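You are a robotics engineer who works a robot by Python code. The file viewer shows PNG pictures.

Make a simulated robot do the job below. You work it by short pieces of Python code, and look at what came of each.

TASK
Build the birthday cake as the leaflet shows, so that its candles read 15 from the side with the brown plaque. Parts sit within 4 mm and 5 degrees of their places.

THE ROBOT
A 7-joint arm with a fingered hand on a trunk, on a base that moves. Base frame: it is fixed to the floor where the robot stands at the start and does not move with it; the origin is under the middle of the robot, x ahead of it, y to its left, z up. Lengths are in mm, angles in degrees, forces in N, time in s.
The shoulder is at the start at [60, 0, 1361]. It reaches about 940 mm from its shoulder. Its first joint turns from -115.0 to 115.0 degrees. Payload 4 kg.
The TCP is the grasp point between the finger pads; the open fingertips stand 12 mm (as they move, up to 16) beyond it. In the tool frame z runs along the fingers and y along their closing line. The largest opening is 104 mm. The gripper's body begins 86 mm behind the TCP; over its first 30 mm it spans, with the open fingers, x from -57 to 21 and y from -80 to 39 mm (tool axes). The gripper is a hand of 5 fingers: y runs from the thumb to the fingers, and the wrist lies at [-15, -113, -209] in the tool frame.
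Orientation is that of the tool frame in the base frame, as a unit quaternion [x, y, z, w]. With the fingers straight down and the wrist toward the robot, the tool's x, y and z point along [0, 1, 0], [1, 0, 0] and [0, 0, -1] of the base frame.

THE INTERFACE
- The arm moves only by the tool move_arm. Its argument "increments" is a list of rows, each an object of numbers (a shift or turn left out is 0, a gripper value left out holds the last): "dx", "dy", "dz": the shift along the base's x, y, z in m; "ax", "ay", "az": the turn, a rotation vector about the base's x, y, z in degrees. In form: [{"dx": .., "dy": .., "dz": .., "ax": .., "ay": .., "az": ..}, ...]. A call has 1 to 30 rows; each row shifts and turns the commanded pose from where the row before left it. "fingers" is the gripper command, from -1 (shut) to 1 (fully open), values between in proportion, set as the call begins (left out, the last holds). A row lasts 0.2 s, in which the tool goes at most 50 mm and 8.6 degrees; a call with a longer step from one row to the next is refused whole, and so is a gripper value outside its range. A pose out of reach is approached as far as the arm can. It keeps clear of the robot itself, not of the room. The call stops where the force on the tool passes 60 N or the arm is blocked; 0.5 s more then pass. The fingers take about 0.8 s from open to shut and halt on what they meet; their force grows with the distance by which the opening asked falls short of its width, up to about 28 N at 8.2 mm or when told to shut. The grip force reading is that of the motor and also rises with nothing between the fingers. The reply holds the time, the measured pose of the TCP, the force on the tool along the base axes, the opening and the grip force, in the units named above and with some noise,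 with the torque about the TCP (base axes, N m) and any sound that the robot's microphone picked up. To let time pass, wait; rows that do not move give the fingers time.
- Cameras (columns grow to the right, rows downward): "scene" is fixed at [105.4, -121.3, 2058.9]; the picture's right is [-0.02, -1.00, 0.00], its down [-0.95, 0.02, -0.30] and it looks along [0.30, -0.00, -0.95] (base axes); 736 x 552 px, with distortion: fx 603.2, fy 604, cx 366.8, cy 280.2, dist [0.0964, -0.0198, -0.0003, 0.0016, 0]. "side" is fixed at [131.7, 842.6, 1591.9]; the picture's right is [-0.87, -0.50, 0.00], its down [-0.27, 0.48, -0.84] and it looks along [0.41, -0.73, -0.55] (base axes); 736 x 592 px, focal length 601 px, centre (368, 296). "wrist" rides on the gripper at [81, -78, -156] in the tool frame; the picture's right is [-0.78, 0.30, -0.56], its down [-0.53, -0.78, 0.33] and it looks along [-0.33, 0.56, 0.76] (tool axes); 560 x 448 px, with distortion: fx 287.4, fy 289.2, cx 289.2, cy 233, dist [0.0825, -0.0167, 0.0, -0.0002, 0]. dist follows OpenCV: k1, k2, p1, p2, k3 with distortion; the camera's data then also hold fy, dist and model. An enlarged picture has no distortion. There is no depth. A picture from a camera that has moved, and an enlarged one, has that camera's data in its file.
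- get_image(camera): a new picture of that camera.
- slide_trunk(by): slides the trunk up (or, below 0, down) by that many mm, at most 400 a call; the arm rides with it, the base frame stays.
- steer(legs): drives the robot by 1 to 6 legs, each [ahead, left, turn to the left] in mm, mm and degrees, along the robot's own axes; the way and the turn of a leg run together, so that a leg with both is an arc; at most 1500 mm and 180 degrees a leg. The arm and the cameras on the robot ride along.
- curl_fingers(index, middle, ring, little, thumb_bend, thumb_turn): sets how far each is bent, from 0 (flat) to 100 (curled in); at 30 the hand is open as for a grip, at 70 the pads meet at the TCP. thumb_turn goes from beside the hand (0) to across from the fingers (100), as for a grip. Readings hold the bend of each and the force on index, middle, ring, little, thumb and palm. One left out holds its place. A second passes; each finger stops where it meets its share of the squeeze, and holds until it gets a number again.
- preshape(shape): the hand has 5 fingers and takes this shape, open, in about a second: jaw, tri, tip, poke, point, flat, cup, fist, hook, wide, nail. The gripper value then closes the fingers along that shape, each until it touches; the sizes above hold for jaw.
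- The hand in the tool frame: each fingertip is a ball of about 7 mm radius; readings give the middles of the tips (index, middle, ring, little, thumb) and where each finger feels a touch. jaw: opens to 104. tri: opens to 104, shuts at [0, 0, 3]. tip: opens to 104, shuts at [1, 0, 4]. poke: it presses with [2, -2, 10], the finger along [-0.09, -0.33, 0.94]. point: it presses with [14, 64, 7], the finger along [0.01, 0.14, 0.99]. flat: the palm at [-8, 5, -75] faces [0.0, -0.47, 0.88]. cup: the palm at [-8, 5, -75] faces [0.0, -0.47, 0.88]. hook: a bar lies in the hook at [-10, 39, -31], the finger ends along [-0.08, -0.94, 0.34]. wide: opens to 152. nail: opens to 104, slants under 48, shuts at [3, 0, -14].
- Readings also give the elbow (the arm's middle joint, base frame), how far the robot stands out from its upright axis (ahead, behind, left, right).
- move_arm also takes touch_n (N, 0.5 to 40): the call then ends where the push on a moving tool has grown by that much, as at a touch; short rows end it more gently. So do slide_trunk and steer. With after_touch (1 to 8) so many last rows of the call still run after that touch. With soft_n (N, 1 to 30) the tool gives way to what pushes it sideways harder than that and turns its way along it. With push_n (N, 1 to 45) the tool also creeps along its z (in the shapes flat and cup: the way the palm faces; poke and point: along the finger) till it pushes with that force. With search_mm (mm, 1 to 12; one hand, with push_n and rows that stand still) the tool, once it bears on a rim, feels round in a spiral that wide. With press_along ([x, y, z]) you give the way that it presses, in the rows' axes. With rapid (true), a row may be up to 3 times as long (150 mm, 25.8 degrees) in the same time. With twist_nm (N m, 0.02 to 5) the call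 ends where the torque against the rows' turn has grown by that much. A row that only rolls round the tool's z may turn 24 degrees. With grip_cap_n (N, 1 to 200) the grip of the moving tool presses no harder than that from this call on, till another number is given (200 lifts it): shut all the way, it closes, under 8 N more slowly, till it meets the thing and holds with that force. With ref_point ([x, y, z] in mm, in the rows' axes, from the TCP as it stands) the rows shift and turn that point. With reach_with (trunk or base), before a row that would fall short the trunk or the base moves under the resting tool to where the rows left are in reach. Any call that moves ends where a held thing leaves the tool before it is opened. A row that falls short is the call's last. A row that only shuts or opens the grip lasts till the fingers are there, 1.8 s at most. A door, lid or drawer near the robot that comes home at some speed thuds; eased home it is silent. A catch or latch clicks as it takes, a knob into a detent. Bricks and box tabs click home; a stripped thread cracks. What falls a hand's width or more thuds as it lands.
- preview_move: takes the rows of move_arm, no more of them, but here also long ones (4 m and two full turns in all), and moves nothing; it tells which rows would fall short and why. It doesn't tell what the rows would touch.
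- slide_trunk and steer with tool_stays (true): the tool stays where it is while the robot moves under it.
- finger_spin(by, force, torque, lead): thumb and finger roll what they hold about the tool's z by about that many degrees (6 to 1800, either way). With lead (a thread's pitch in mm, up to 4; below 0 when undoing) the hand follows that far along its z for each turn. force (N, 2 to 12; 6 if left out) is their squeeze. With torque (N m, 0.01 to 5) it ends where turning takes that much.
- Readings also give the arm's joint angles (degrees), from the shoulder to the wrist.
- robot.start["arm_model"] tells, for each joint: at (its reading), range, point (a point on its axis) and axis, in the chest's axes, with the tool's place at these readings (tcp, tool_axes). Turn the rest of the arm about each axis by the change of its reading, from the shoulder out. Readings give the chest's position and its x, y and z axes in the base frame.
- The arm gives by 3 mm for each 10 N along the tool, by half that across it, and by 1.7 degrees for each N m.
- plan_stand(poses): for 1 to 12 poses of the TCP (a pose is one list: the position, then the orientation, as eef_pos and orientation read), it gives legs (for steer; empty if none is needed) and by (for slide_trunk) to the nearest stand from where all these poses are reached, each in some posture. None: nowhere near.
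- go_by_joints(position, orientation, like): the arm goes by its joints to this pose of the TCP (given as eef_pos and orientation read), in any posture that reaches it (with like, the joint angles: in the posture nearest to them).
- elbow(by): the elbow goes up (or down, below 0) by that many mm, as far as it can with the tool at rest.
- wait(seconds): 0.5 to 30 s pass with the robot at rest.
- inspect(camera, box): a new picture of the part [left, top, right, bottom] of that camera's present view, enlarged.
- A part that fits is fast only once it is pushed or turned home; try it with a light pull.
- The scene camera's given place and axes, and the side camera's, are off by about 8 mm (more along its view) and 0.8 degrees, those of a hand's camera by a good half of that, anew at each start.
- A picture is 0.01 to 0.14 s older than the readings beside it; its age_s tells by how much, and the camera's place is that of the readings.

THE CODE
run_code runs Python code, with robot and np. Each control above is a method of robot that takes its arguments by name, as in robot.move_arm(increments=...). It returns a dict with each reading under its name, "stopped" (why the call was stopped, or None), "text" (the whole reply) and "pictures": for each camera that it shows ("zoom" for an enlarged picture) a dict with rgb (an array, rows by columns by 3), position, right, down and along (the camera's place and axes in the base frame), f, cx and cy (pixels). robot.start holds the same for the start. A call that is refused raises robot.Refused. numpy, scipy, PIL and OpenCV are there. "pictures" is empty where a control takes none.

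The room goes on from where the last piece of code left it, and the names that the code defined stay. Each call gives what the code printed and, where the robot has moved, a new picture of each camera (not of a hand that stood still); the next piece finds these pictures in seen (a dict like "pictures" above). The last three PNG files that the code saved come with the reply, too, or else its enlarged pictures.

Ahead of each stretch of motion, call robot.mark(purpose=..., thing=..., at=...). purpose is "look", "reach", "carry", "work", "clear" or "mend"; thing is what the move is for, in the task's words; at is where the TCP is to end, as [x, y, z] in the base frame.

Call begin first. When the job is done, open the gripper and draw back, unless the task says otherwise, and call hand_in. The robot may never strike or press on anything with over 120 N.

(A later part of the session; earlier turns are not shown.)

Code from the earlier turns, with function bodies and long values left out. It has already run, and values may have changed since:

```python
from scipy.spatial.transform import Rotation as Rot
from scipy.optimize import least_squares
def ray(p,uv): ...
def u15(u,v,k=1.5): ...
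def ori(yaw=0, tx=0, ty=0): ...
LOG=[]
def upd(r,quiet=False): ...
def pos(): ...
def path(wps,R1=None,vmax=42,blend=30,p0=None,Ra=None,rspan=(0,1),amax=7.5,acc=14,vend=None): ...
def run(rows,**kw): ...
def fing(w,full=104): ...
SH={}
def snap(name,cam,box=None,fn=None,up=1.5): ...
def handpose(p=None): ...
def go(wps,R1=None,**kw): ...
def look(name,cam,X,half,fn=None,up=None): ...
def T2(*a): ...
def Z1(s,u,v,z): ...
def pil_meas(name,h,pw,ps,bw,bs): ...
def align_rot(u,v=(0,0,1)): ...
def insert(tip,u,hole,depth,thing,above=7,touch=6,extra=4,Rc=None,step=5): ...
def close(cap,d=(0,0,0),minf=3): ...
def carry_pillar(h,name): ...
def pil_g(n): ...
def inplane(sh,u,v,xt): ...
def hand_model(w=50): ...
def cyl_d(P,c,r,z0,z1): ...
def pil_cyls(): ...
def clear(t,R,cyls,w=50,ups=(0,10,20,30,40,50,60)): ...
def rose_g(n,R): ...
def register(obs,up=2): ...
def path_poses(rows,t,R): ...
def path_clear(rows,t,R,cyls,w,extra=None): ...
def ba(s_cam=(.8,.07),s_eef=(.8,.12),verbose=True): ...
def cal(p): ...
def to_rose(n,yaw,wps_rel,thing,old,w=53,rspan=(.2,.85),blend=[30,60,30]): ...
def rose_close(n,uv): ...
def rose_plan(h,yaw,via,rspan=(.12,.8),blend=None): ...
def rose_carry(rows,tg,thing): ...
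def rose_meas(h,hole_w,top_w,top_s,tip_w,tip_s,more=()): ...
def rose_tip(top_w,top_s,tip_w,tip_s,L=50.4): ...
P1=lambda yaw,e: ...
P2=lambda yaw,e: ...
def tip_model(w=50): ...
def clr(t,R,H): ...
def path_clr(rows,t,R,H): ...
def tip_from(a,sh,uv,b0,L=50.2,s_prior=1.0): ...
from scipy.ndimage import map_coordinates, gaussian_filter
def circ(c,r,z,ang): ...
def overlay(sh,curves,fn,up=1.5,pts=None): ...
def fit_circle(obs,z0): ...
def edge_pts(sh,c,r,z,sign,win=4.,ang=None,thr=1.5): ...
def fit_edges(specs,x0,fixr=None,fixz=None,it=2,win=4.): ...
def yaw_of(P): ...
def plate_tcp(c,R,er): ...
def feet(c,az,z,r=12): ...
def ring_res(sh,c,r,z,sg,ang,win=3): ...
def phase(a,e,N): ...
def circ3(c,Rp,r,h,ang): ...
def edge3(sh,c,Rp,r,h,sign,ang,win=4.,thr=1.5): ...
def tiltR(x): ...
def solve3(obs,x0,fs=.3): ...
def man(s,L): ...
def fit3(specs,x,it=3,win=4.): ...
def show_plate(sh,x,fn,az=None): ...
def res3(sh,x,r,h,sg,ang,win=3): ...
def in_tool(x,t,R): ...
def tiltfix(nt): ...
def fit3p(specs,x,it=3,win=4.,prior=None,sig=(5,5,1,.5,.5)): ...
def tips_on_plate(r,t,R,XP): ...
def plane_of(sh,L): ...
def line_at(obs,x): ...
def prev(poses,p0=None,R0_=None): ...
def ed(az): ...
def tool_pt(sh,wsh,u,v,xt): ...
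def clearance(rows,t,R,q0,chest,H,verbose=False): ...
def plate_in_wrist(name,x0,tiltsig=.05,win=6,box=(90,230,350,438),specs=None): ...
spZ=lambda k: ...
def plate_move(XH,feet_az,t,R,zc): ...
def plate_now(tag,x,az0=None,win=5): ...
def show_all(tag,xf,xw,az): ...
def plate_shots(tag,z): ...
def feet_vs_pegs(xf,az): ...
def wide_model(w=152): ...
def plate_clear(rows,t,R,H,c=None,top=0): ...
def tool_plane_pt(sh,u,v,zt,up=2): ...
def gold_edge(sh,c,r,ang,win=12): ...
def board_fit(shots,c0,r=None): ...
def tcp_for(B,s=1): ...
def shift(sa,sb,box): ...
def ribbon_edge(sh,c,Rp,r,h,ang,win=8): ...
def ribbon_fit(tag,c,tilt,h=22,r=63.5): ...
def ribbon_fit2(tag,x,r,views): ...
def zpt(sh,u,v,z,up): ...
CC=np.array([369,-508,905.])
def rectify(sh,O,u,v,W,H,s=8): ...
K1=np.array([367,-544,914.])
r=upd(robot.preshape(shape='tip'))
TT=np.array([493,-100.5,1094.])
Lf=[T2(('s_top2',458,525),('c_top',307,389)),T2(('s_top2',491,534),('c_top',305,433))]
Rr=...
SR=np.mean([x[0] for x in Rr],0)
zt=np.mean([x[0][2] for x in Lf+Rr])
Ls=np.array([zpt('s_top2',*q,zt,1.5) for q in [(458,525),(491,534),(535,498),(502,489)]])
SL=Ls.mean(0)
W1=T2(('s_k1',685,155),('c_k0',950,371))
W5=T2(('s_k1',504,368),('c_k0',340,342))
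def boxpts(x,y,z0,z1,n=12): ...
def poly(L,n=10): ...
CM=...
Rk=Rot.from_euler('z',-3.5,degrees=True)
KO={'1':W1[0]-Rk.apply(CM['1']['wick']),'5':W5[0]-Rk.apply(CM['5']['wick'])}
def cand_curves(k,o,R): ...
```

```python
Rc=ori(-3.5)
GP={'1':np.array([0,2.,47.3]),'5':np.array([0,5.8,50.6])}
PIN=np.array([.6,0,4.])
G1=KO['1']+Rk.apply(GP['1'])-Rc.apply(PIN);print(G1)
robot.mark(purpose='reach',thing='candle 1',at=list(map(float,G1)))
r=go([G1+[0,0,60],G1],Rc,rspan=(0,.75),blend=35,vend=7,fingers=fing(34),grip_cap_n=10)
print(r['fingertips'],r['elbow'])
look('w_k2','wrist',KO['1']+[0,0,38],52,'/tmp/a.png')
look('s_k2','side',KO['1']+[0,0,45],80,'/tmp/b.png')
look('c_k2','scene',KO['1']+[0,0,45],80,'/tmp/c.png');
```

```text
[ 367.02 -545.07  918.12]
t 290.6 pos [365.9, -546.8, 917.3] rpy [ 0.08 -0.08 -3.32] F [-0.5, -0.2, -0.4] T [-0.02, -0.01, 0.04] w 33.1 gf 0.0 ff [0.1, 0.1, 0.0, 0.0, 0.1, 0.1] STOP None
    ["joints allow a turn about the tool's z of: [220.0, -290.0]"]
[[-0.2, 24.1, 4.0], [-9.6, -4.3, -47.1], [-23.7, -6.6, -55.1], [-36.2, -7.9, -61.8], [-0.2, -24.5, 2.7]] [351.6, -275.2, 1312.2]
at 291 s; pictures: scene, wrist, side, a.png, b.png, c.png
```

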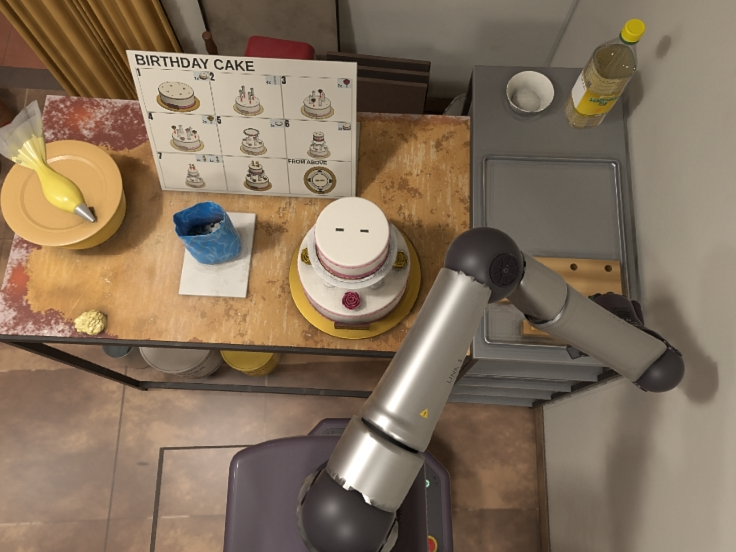

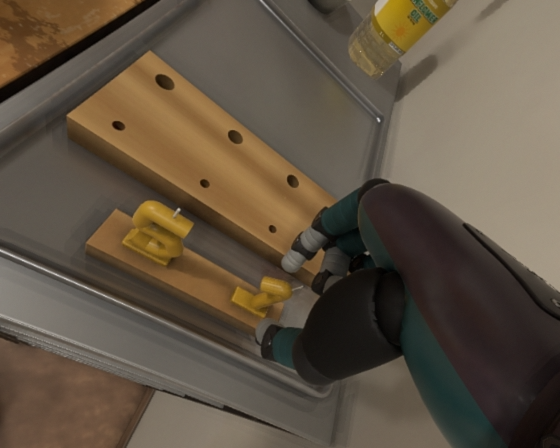

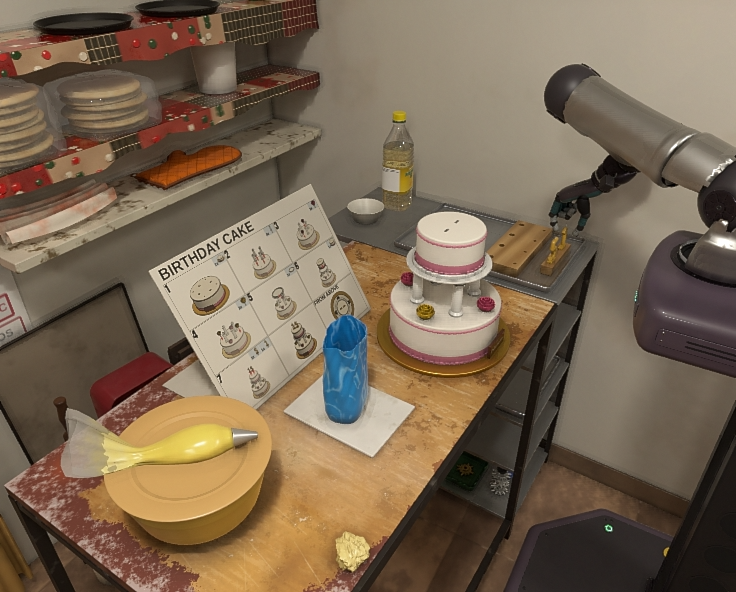

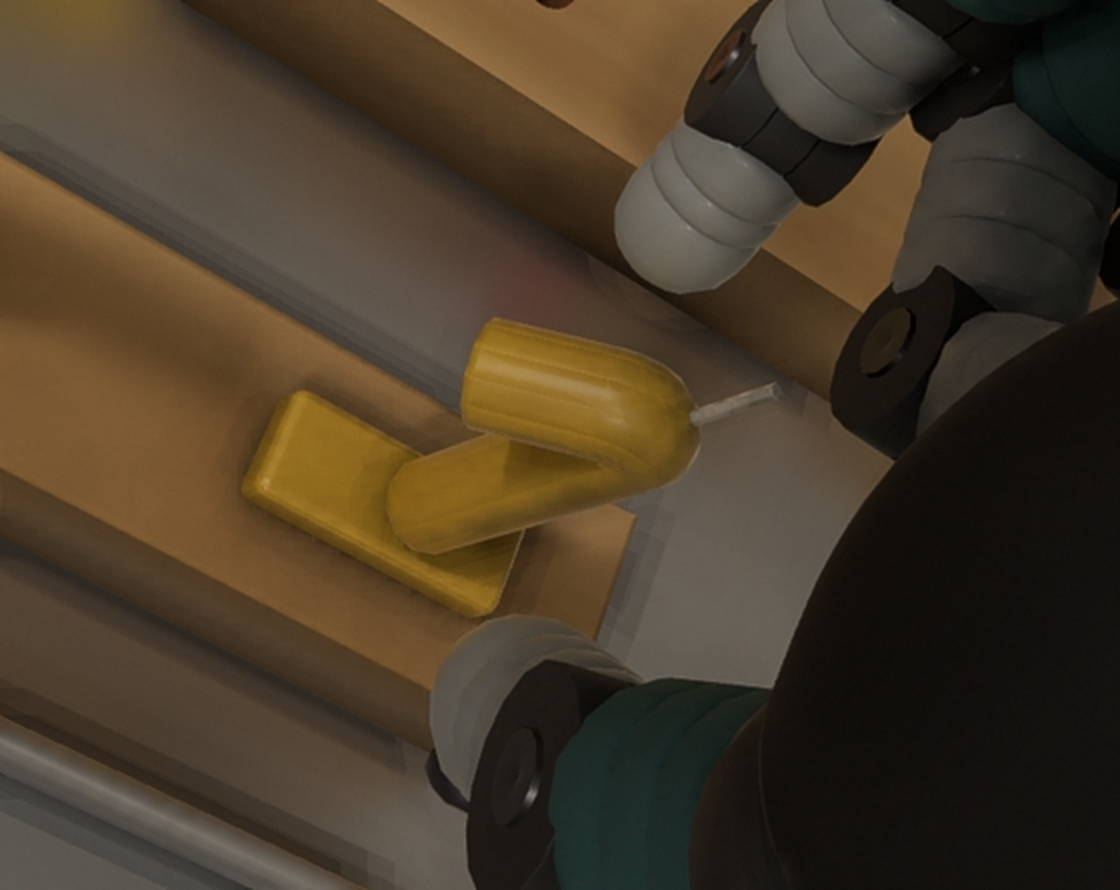

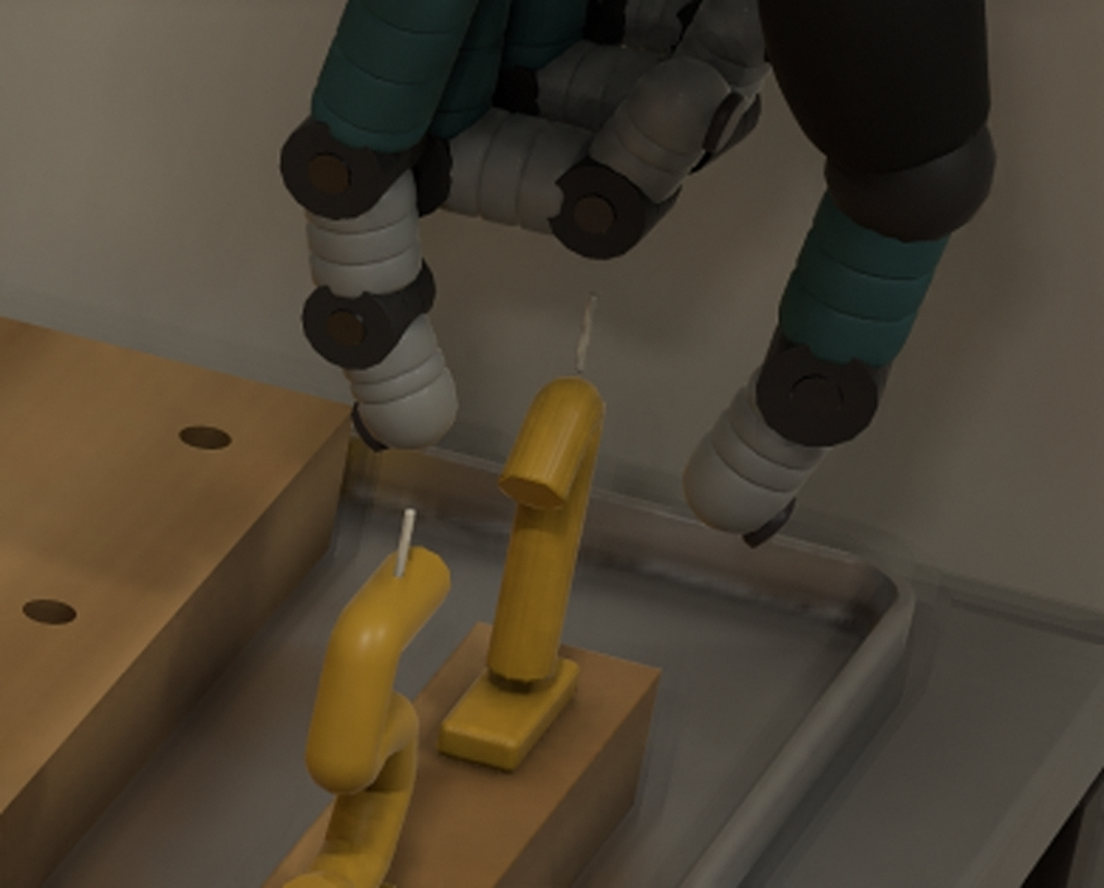

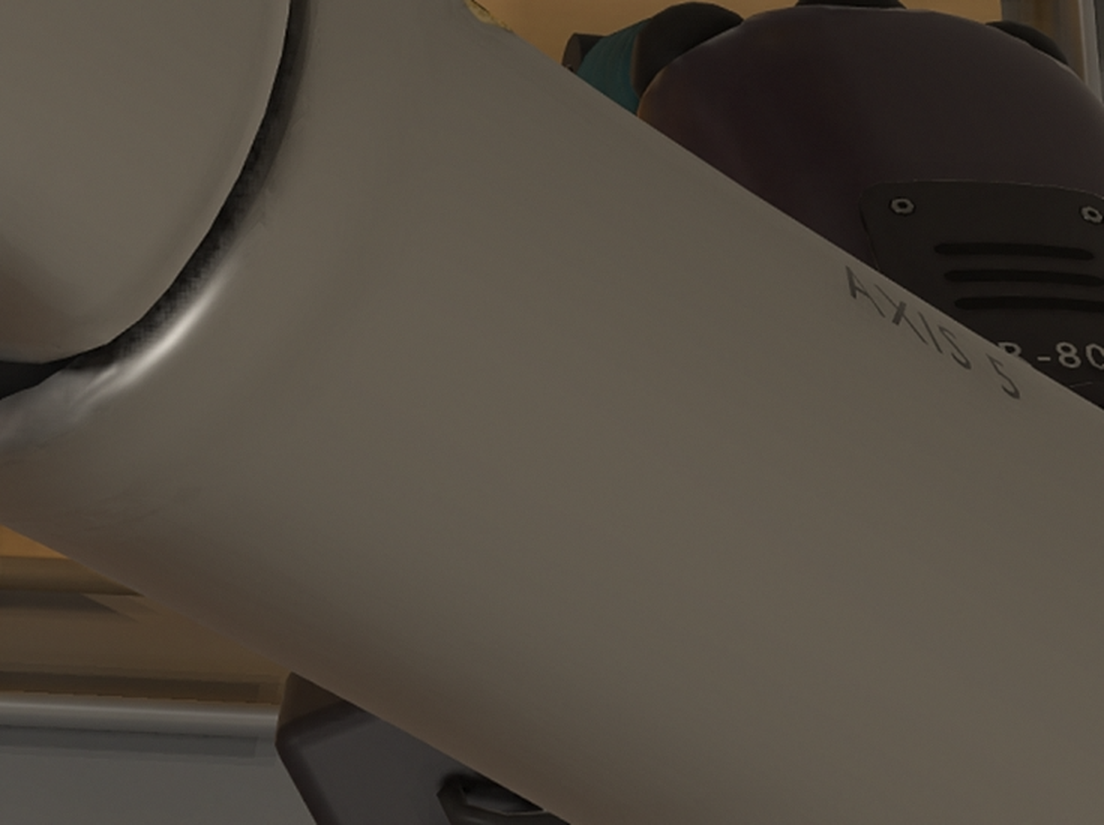

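```python
register([('w_k2',W1[0],(775,391))])
t,R=handpose(SH['w_k2']);print(t,pos())
ti=T2(('w_k2',683,228),('s_k2',410,401));th=T2(('w_k2',507,693),('s_k2',732,482));print(ti,th)
for X in (ti[0],th[0]): print('tool',R.inv().apply(X-t).round(2),'candle',Rk.inv().apply(X-KO['1']).round(2))
overlay('w_k2',cand_curves('1',KO['1'],Rk)+[(t+R.apply(np.array(LOG[-1]['fingertips'])[[0,4]]),(255,0,255))],'/tmp/a.png',2)
overlay('s_k2',cand_curves('1',KO['1'],Rk)+[(t+R.apply(np.array(LOG[-1]['fingertips'])[[0,4]]),(255,0,255))],'/tmp/b.png',1.5)
look('c_top2','scene',TT,75,'/tmp/c.png');
```

```text
hand shift [-0.38 -0.72  0.29] prior [-0.24 -0.08 -0.03] res [np.float64(0.07)]
[ 366.06 -547.35  917.67] [ 365.9 -546.8  917.3]
(array([ 389.13, -548.37,  913.88]), array([0.42, 0.42])) (array([ 341.97, -543.76,  915.02]), array([0.07, 0.07]))
tool [ 0.35 23.1   3.77] candle [22.27 -0.54 47.07]
tool [  2.15 -24.25   2.66] candle [-25.08   1.18  48.2 ]
at 291 s; pictures: a.png, b.png, c.png
```

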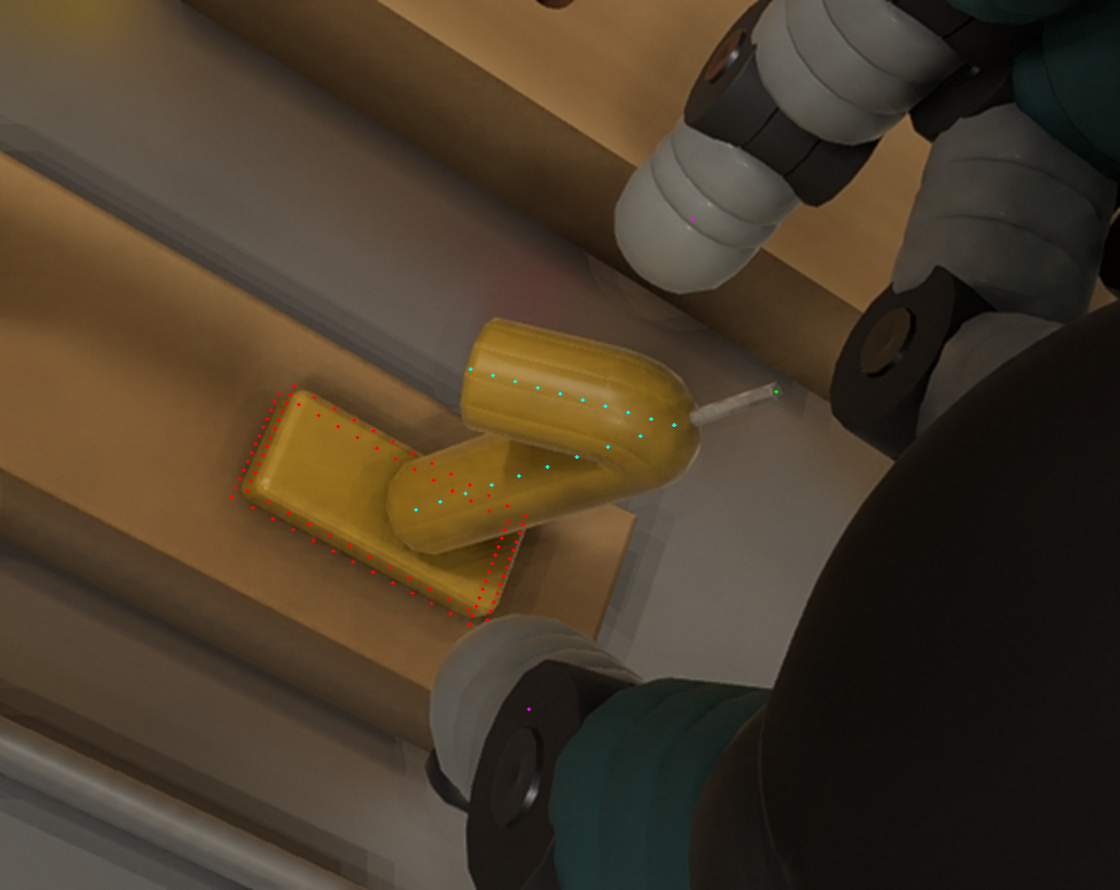

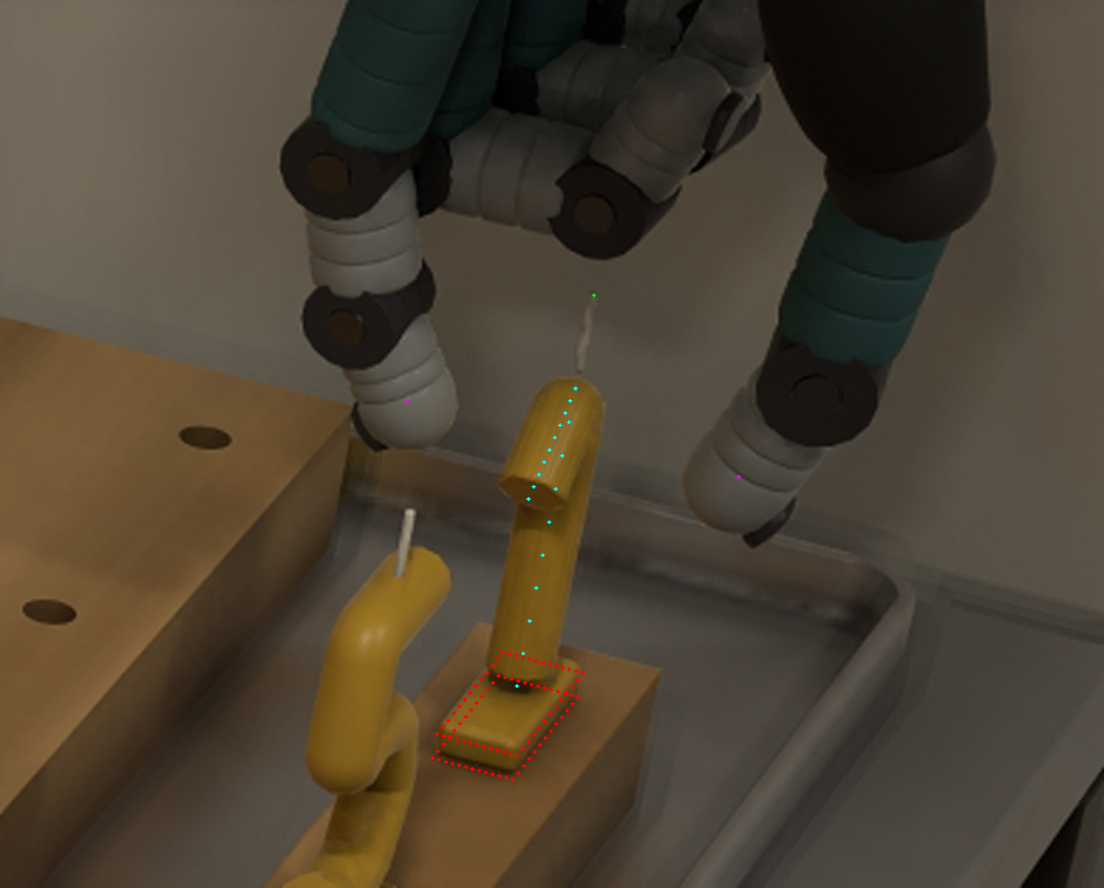

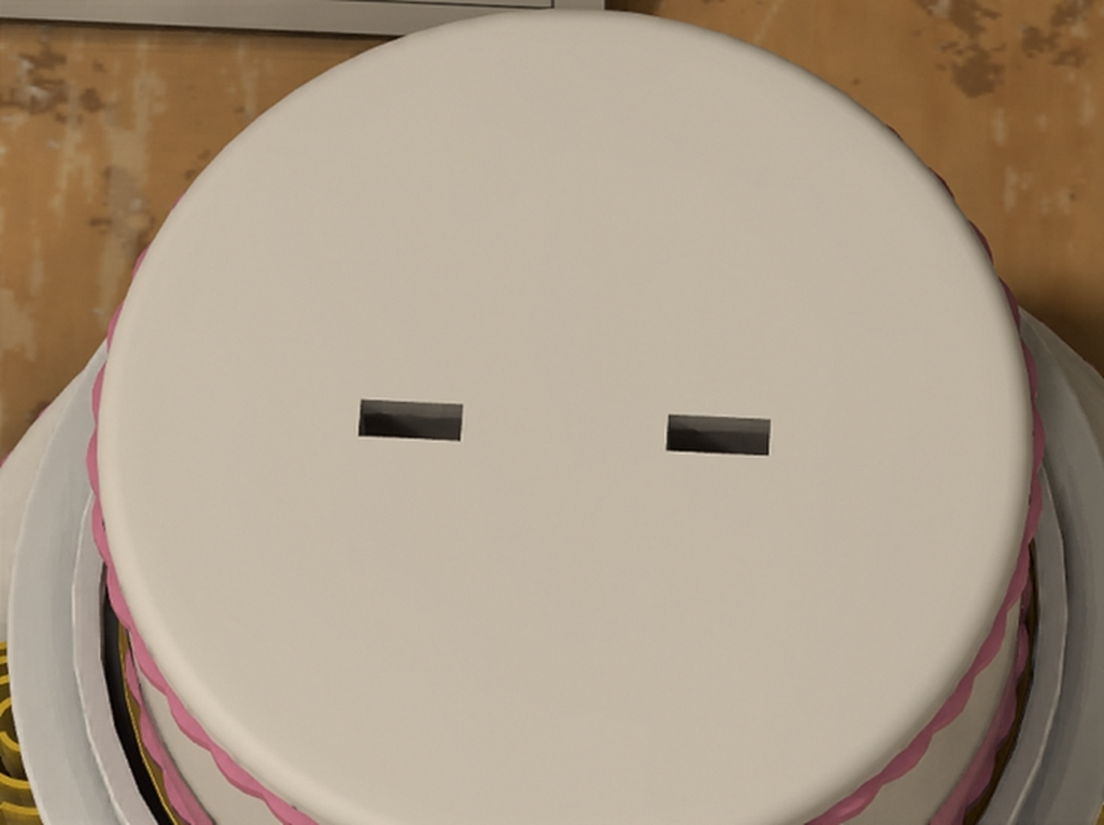

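```python
r=close(9,(1.4,1.9,-.5))
print(r['text'])
look('w_k3','wrist',KO['1']+[0,0,38],52,'/tmp/a.png')
look('s_k3','side',KO['1']+[0,0,45],80,'/tmp/b.png');
```

```text
t 292.4 pos [367.5, -544.4, 916.8] rpy [ 0.08 -0.08 -3.32] F [-0.6, -0.2, 0.2] T [0.01, -0.03, 0.02] w 3.7 gf 8.1 ff [7.0, 0.0, 0.0, 0.0, 6.6, 0.0] STOP None
    ['mean force: [0.03, -0.05, 0.52]', 'touch: [[0.0, 3.3, 3.3], -, -, -, [-1.1, -5.9, 1.9]]', "joints allow a turn about the tool's z of: [220.0, -290.0]"]
[[1.6, 6.5, 4.4], [-9.1, -4.8, -50.8], [-23.8, -7.4, -58.3], [-35.8, -7.9, -64.4], [0.6, -10.5, 2.7]]
time: 292.4
eef_pos: [367.5, -544.4, 916.8]
orientation: [0.727, 0.686, 0.001, 0.0]
ft_force: [-0.6, -0.2, 0.2]
mean force: [0.03, -0.05, 0.52]
ft_torque: [0.01, -0.03, 0.02]
gripper_width: 3.7
gripper_force: 8.1
shape: tip
bend: [68.0, 95.0, 97.0, 98.0, 67.0, 100.0]
finger forces: [7.0, 0.0, 0.0, 0.0, 6.6, 0.0]
fingertips: [[1.6, 6.5, 4.4], [-9.1, -4.8, -50.8], [-23.8, -7.4, -58.3], [-35.8, -7.9, -64.4], [0.6, -10.5, 2.7]]
touch: [[0.0, 3.3, 3.3], -, -, -, [-1.1, -5.9, 1.9]]
joint angles: [30.1, 78.8, -56.8, 86.9, -68.2, -74.0, 58.3]
elbow: [350.8, -272.0, 1309.8]
joints allow a turn about the tool's z of: [220.0, -290.0]
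trunk travel left (down, up): [-824.0, 166.0]
robot x, y, heading: [-5.7, -98.2, -0.2]
stands out: [436.0, 276.0, 276.0, 510.0]
chest position: [-2.7, -98.9, 1243.0]
chest axes: [[1.0, -0.0062, -0.0014], [0.0062, 1.0, 0.0009], [0.0014, -0.0009, 1.0]]
at 292 s; pictures: scene, wrist, side, a.png, b.png
```

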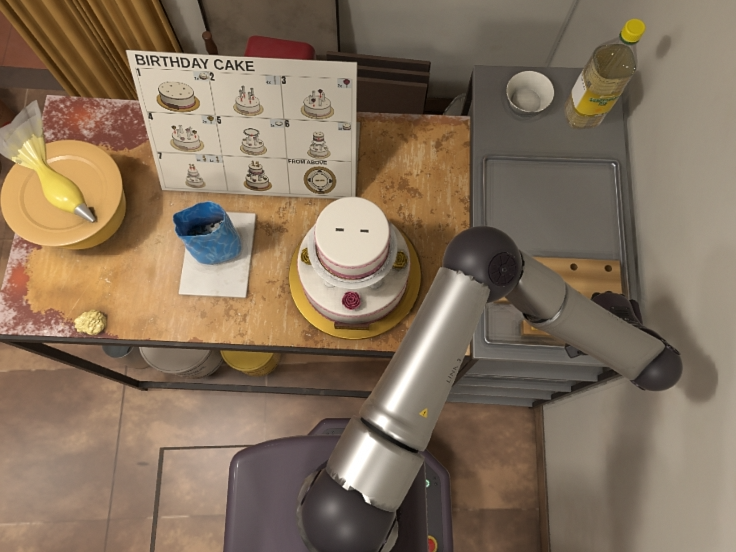

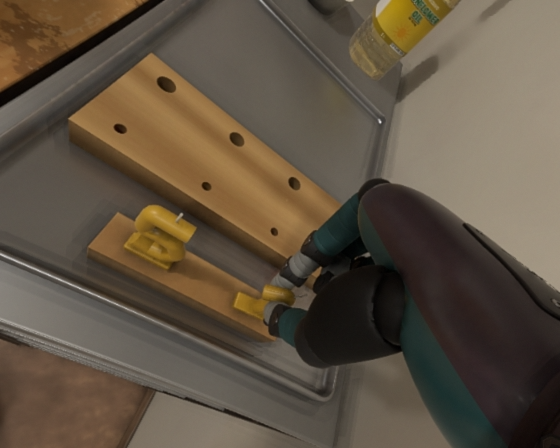

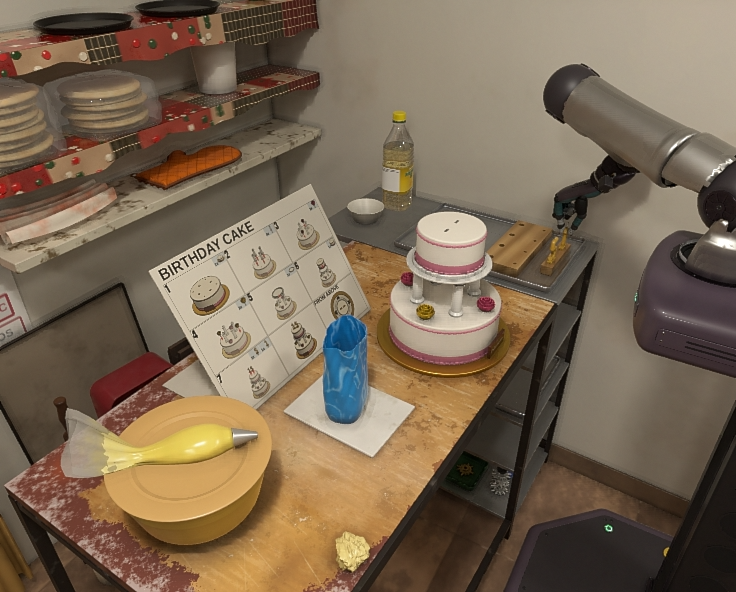

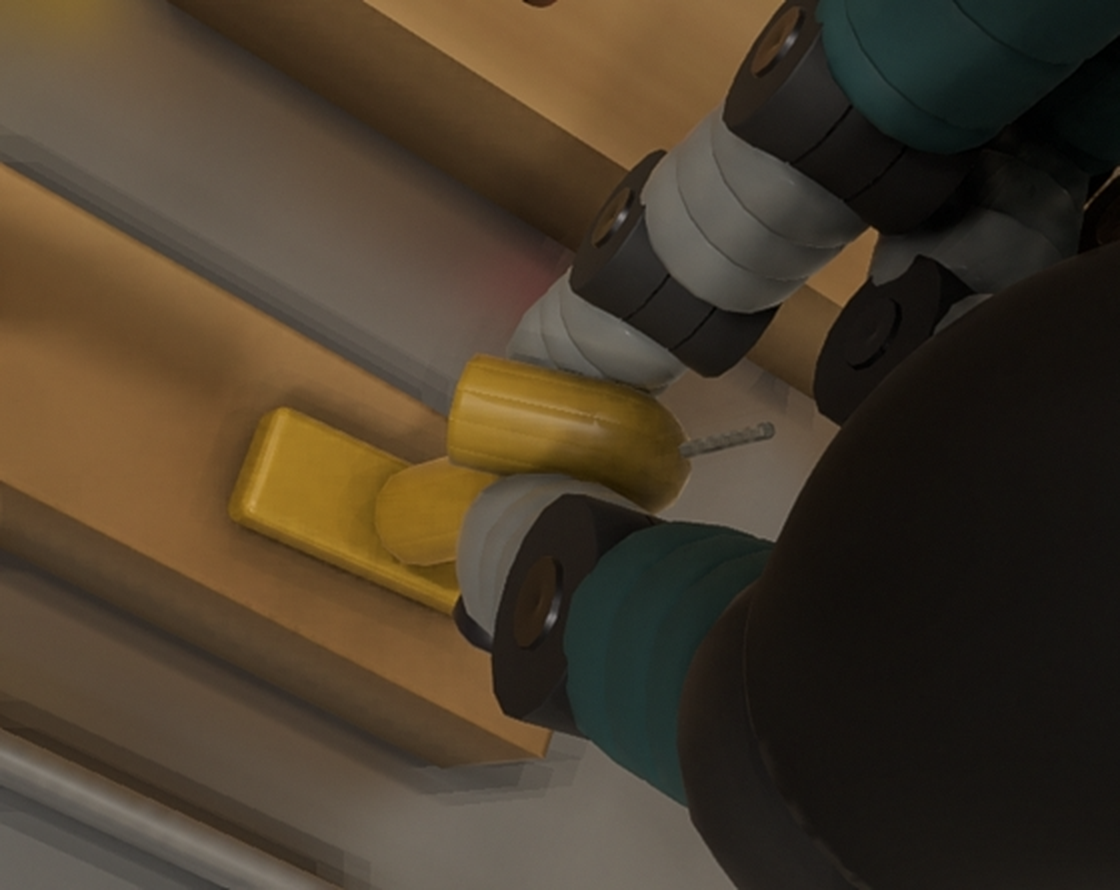

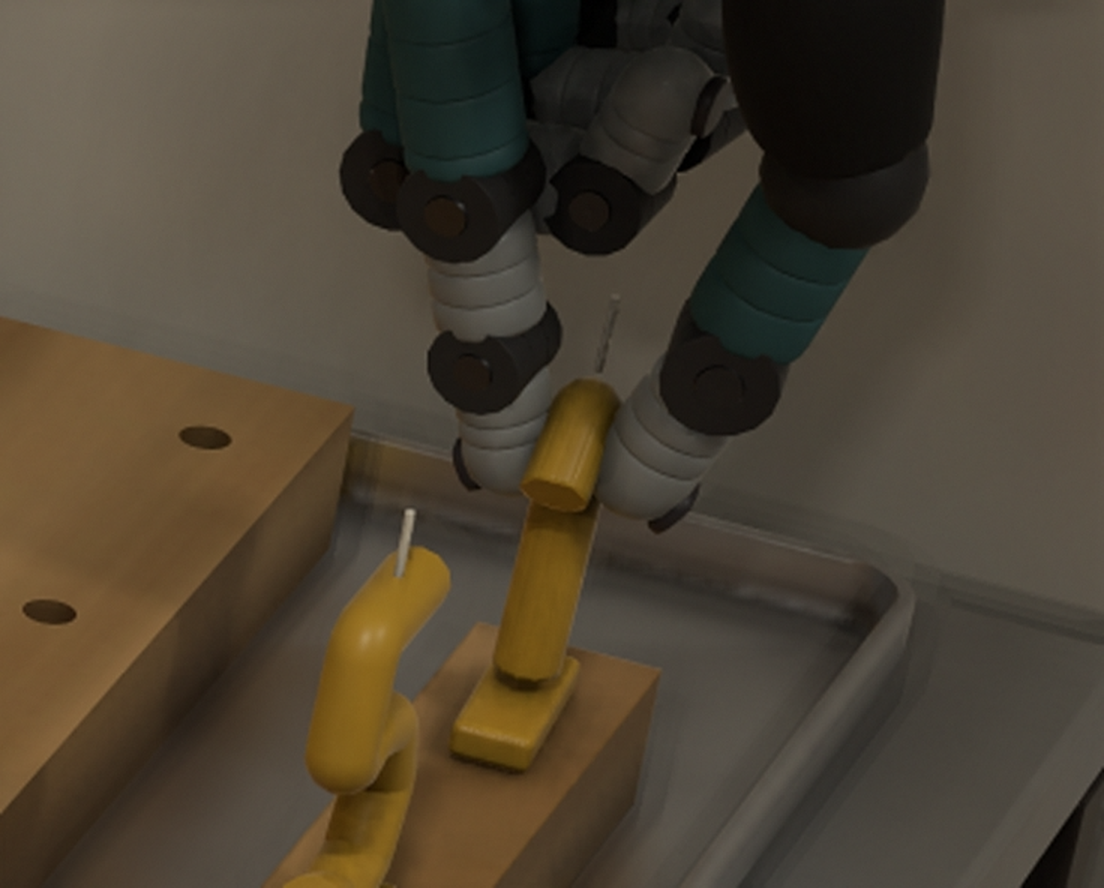

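```python
t,R=handpose()
H1=SL+[0,0,30]+(t-KO['1'])+[1.5,0,0]
robot.mark(purpose='carry',thing='candle 1',at=list(map(float,H1-[0,0,30])))
up=[dict(dz=.003),dict(dz=.006),dict(dz=.008),dict(dz=.011)]
rows=path([t+[0,0,100],[410,-320,1190],[H1[0],H1[1],1192],H1],Rc,p0=t+[0,0,28],Ra=R,blend=[45,70,18],acc=16,vend=8)
print(len(rows),robot.preview_move(increments=up+rows)['text'].split('\n')[0])
r=run(up+rows)
print(r['text'])
X=SL+[0,0,45]
look('w_k4','wrist',X,55,'/tmp/a.png')
look('s_k4','side',X,70,'/tmp/b.png')
look('c_k4','scene',X,70,'/tmp/c.png');
```

```text
19 every row is in reach
t 298.3 pos [498.2, -77.5, 1172.8] rpy [ 0.    0.   -3.32] F [-0.1, -0.4, 0.0] T [0.02, 0.0, 0.0] w 5.4 gf 8.8 ff [8.1, 0.0, 0.0, 0.0, 7.5, 0.0] STOP None
    ['touch: [[0.1, 3.5, 3.1], -, -, -, [-1.4, -6.3, 1.9]]', "joints allow a turn about the tool's z of: [30.0, -340.0]"]
time: 298.3
eef_pos: [498.2, -77.5, 1172.8]
orientation: [0.727, 0.686, 0.0, 0.0]
ft_force: [-0.1, -0.4, 0.0]
ft_torque: [0.02, 0.0, 0.0]
gripper_width: 5.4
gripper_force: 8.8
shape: tip
bend: [70.0, 100.0, 100.0, 100.0, 66.0, 100.0]
finger forces: [8.1, 0.0, 0.0, 0.0, 7.5, 0.0]
fingertips: [[0.2, 6.3, 3.9], [-8.4, -3.8, -57.2], [-25.0, -4.8, -65.0], [-37.2, -5.5, -71.2], [0.4, -11.2, 1.9]]
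touch: [[0.1, 3.5, 3.1], -, -, -, [-1.4, -6.3, 1.9]]
joint angles: [-68.9, 62.2, -102.0, 119.1, -89.1, -63.5, 122.5]
elbow: [171.5, 187.7, 1405.3]
joints allow a turn about the tool's z of: [30.0, -340.0]
trunk travel left (down, up): [-824.0, 166.0]
robot x, y, heading: [-5.7, -98.2, -0.2]
stands out: [544.0, 276.0, 372.0, 276.0]
chest position: [-2.3, -96.8, 1241.8]
chest axes: [[1.0, -0.0063, -0.0011], [0.0063, 1.0, -0.0014], [0.0011, 0.0014, 1.0]]
at 298 s; pictures: scene, wrist, side, a.png, b.png, c.png
```

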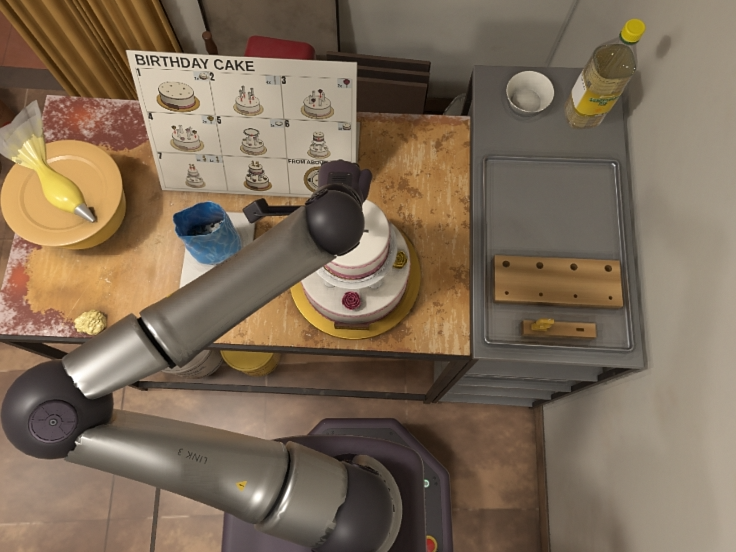

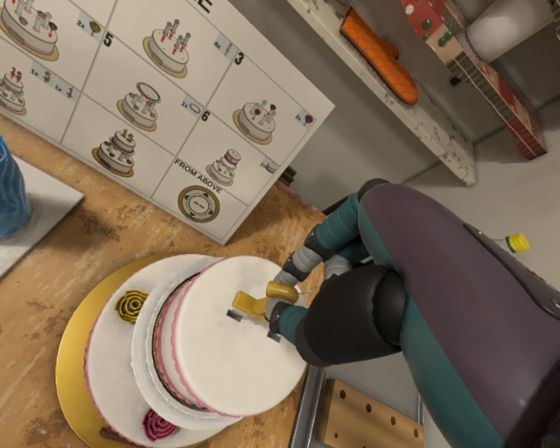

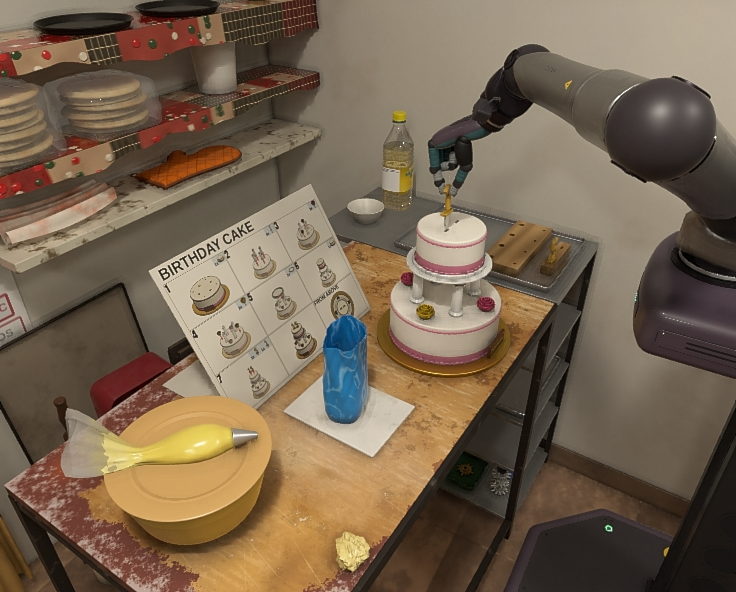

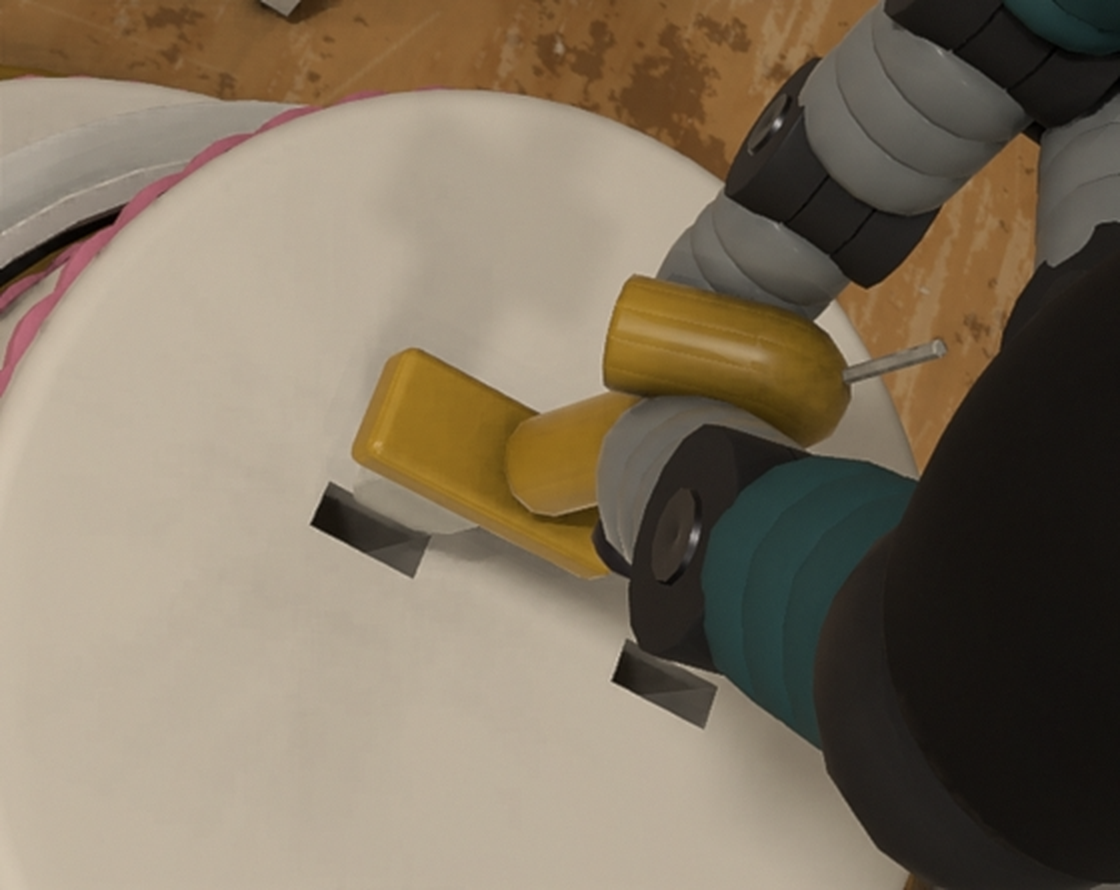

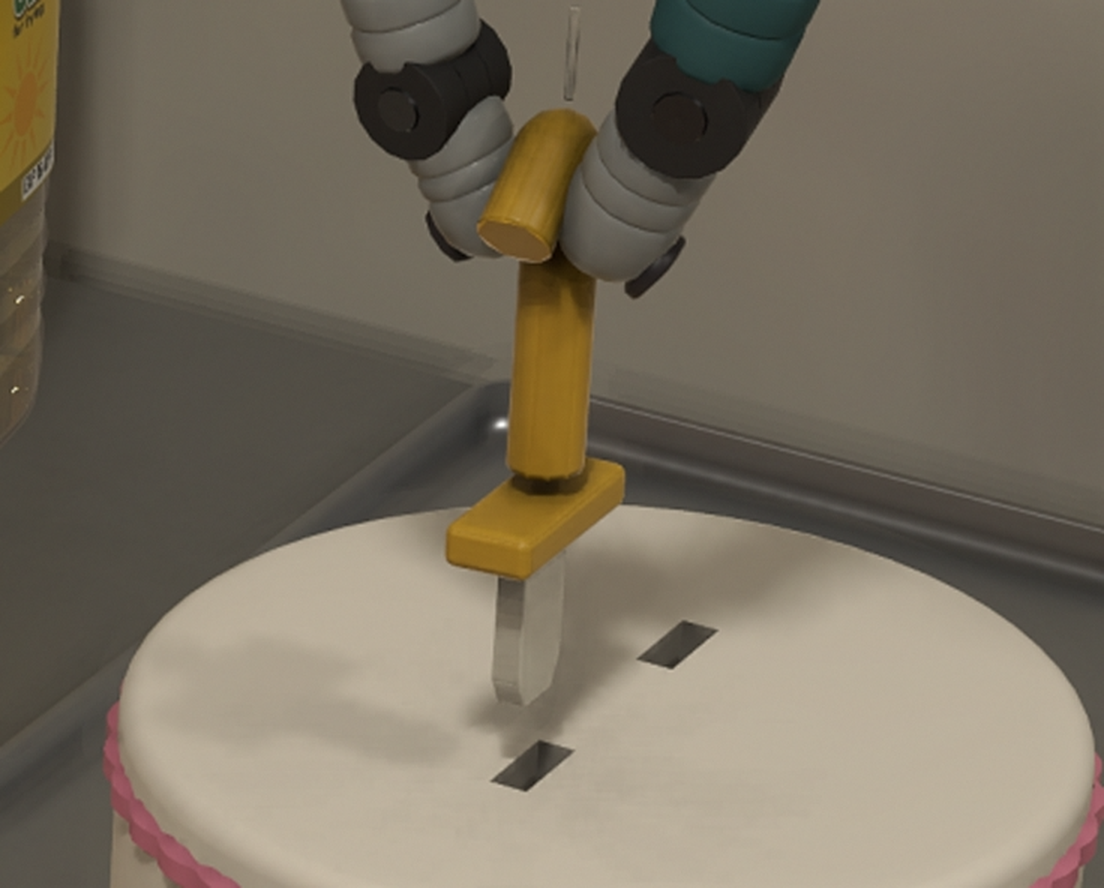

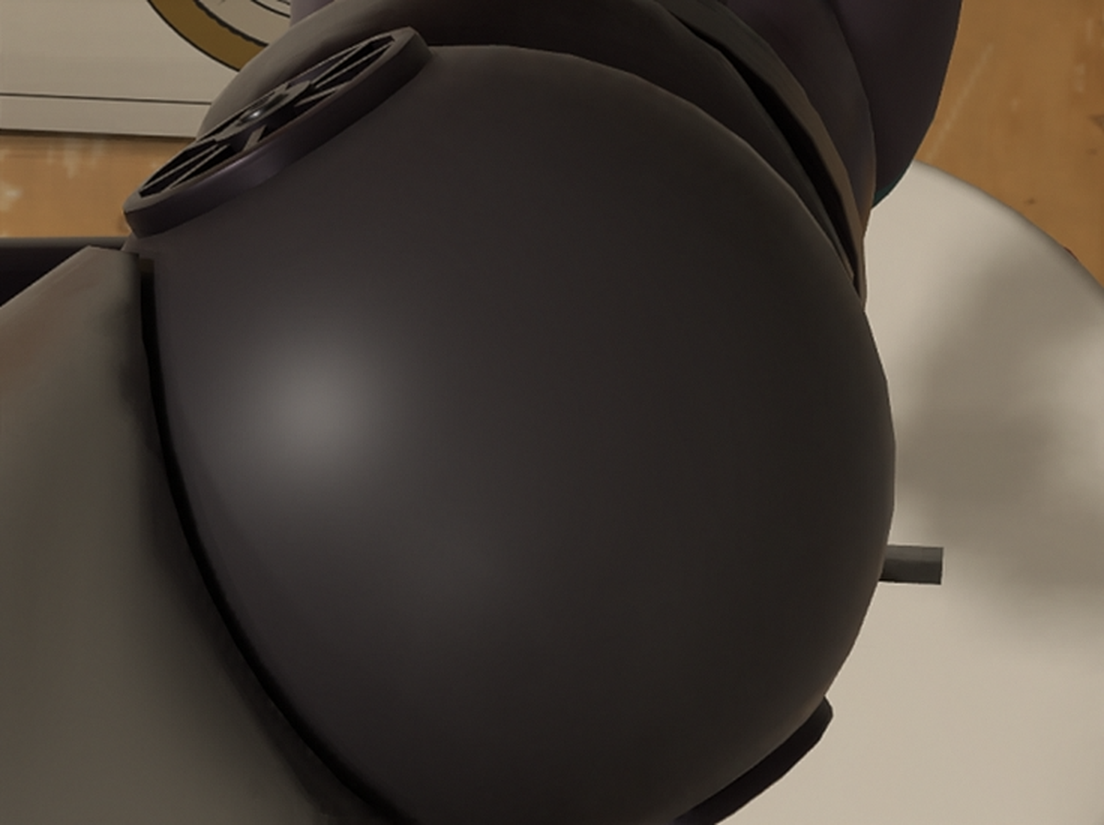

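```python
ysl=np.radians(86.6);us=np.array([np.cos(ysl),np.sin(ysl),0]);ns=np.array([us[1],-us[0],0])
Lc=np.array([zpt('c_top2',*q,1093.0,1.5) for q in [(361,399),(359,436),(461,441),(463,404)]]);Rc_=np.array([zpt('c_top2',*q,1093.0,1.5) for q in [(668,415),(666,451),(769,456),(771,419)]])
print(Lc.mean(0),Rc_.mean(0),np.linalg.norm(Lc[0]-Lc[1]),np.linalg.norm(Lc[1]-Lc[2]))
SL=(SL+Lc.mean(0))/2;SR=(SR+Rc_.mean(0))/2
def scorner(S,far,left): return S+ns*2.6*far+us*7*left
register([('w_k4',scorner(SL,1,1),(330,483)),('w_k4',scorner(SL,-1,1),(311,524)),('w_k4',scorner(SL,-1,-1),(414,577)),('w_k4',scorner(SR,1,1),(628,640)),('w_k4',scorner(SR,-1,1),(611,681)),('w_k4',scorner(SR,-1,-1),(704,728)),('w_k4',scorner(SR,1,-1),(717,686))])
def ymask(sh):
    I=SH[sh]['rgb'].astype(float);return gaussian_filter((I[...,1]-I[...,2])/(I[...,0]+12),.6)
from skimage import measure
```

```text
[ 494.26  -79.8  1093.  ] [ 491.5  -121.63 1093.  ] 5.427271001770576 13.901899204949975
   hand shift [1.6  0.98 0.68] prior [0.9  0.05 0.02] res [np.float64(0.27), np.float64(0.17), np.float64(0.1), np.float64(0.26), np.float64(0.08), np.float64(0.21), np.float64(0.24)]
Traceback (most recent call last):
  File "code165", line 10, in <module>
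    from skimage import measure
ModuleNotFoundError: No module named 'skimage'
at 298 s; pictures: none, as the robot has not moved
```

```python
def seg_edge(sh,a,b,n=8,win=5):
    """points of the yellow outline near the segment a-b (given in the saved picture)"""
    up=2 if SH[sh]['cam']=='wrist' else 1.5
    I=SH[sh]['rgb'].astype(float);g=gaussian_filter(I[...,2]/(I[...,0]+8),.6)
    a=np.array(u15(*a,up));b=np.array(u15(*b,up));d=(b-a)/np.linalg.norm(b-a);nn=np.array([d[1],-d[0]]);s=np.arange(-win,win+.01,.2);out=[]
    for f in np.linspace(0,1,n):
        Q=a+(b-a)*f+s[:,None]*nn;v=map_coordinates(g,[Q[:,1],Q[:,0]],order=1);dv=np.abs(np.gradient(gaussian_filter(v,2)));i=np.argmax(dv)
        if 0<i<len(s)-1: out.append(Q[i])
    return out
BD=dict(hx=6.,hy=15.,h=4.,r=1.0)
def sdf_base(P):
    q=np.abs(P-[0,0,BD['h']/2])-(np.array([BD['hx'],BD['hy'],BD['h']/2])-BD['r'])
    return np.linalg.norm(np.maximum(q,0),axis=-1)+np.minimum(q.max(-1),0)-BD['r']
def cand_fit(k,o0,segs,pts,R0=None,verbose=True):
    R0=Rk if R0 is None else R0
    O=[];D=[];ix=[]
    for j,(sh,a,b) in enumerate(segs):
        p=cal(SH[sh])
        for q in seg_edge(sh,a,b):
            o,d=ray(p,q);O.append(o);D.append(d);ix.append(j)
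    O,D,ix=map(np.array,(O,D,ix));S=np.arange(-22,22,.15)
    PR=[(ray(cal(SH[sh]),u15(u,v,2 if SH[sh]['cam']=='wrist' else 1.5)),np.array(X,float)) for sh,X,(u,v) in pts]
    def f(x):
        R=Rot.from_rotvec(x[3:],degrees=True)*R0;Ri=R.inv();o=Ri.apply(O-x[:3]);d=Ri.apply(D)
        c=o-d*(o*d).sum(1)[:,None];e=sdf_base(c[:,None]+d[:,None]*S[None,:,None]).min(1)*.6
        return np.r_[e,np.concatenate([np.cross(x[:3]+R.apply(X)-o_,d_) for (o_,d_),X in PR])*1.5]
    s=least_squares(f,np.r_[o0,0,0,0],loss='soft_l1',f_scale=.25,diff_step=None,x_scale=[1,1,1,1,1,1])
    x=s.x;R=Rot.from_rotvec(x[3:],degrees=True)*R0
    if verbose: print(k,'origin',x[:3].round(2),'turn from upright',(R*Rk.inv()).as_rotvec(degrees=True).round(2),'seg res',[round(float(np.median(s.fun[:len(ix)][ix==j]))/.6,2) for j in range(len(segs))],'pts',(np.linalg.norm(s.fun[len(ix):].reshape(-1,3),axis=1)/1.5).round(2))
    return x[:3],R
WK=np.array([0,-1.8,69.5])
# check on the pictures taken in the rack
_=cand_fit('1',KO['1'],[('w_k2',(312,395),(415,450)),('w_k2',(255,502),(465,612)),('w_k2',(285,403),(246,478)),('w_k2',(520,545),(498,600)),('s_k2',(446,754),(505,769)),('s_k2',(520,762),(572,700)),('s_k2',(447,714),(485,675))],[('w_k2',WK,(775,391)),('s_k2',WK,(594,295))])
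o1,R1_=cand_fit('1',SL+[3,0,30],[('w_k4',(425,353),(532,410)),('w_k4',(365,468),(395,483)),('w_k4',(400,486),(575,574)),('w_k4',(385,366),(356,442)),('s_k4',(455,564),(518,578)),('s_k4',(535,571),(618,507)),('s_k4',(457,519),(508,479)),('s_k4',(624,472),(624,497))],[('w_k4',WK,(938,348)),('s_k4',WK,(574,8))])
CM['tab']=boxpts(1.6,6,-17,0,8)
for k in '15': CM[k]['wick']=WK
for sh,fn,up in [('w_k4','/tmp/a.png',2),('s_k4','/tmp/b.png',1.5)]:
    overlay(sh,cand_curves('1',o1,R1_)+[(o1+R1_.apply(CM['tab']),(0,0,255)),(o1+R1_.apply(boxpts(1.6,3,-20,-20,4)),(255,0,255))],fn,up)
```

```text
1 origin [ 366.91 -546.47  867.34] turn from upright [ 0.04 -0.04 -0.63] seg res [0.1, 0.2, 0.27, 0.25, 0.14, 0.24, 0.22] pts [0.07 0.05]
1 origin [ 495.34  -77.12 1127.23] turn from upright [1.24 0.8  0.74] seg res [0.09, 0.11, -0.0, 0.03, 0.05, 0.25, 0.44, 0.11] pts [0.13 0.16]
at 298 s; pictures: a.png, b.png
```

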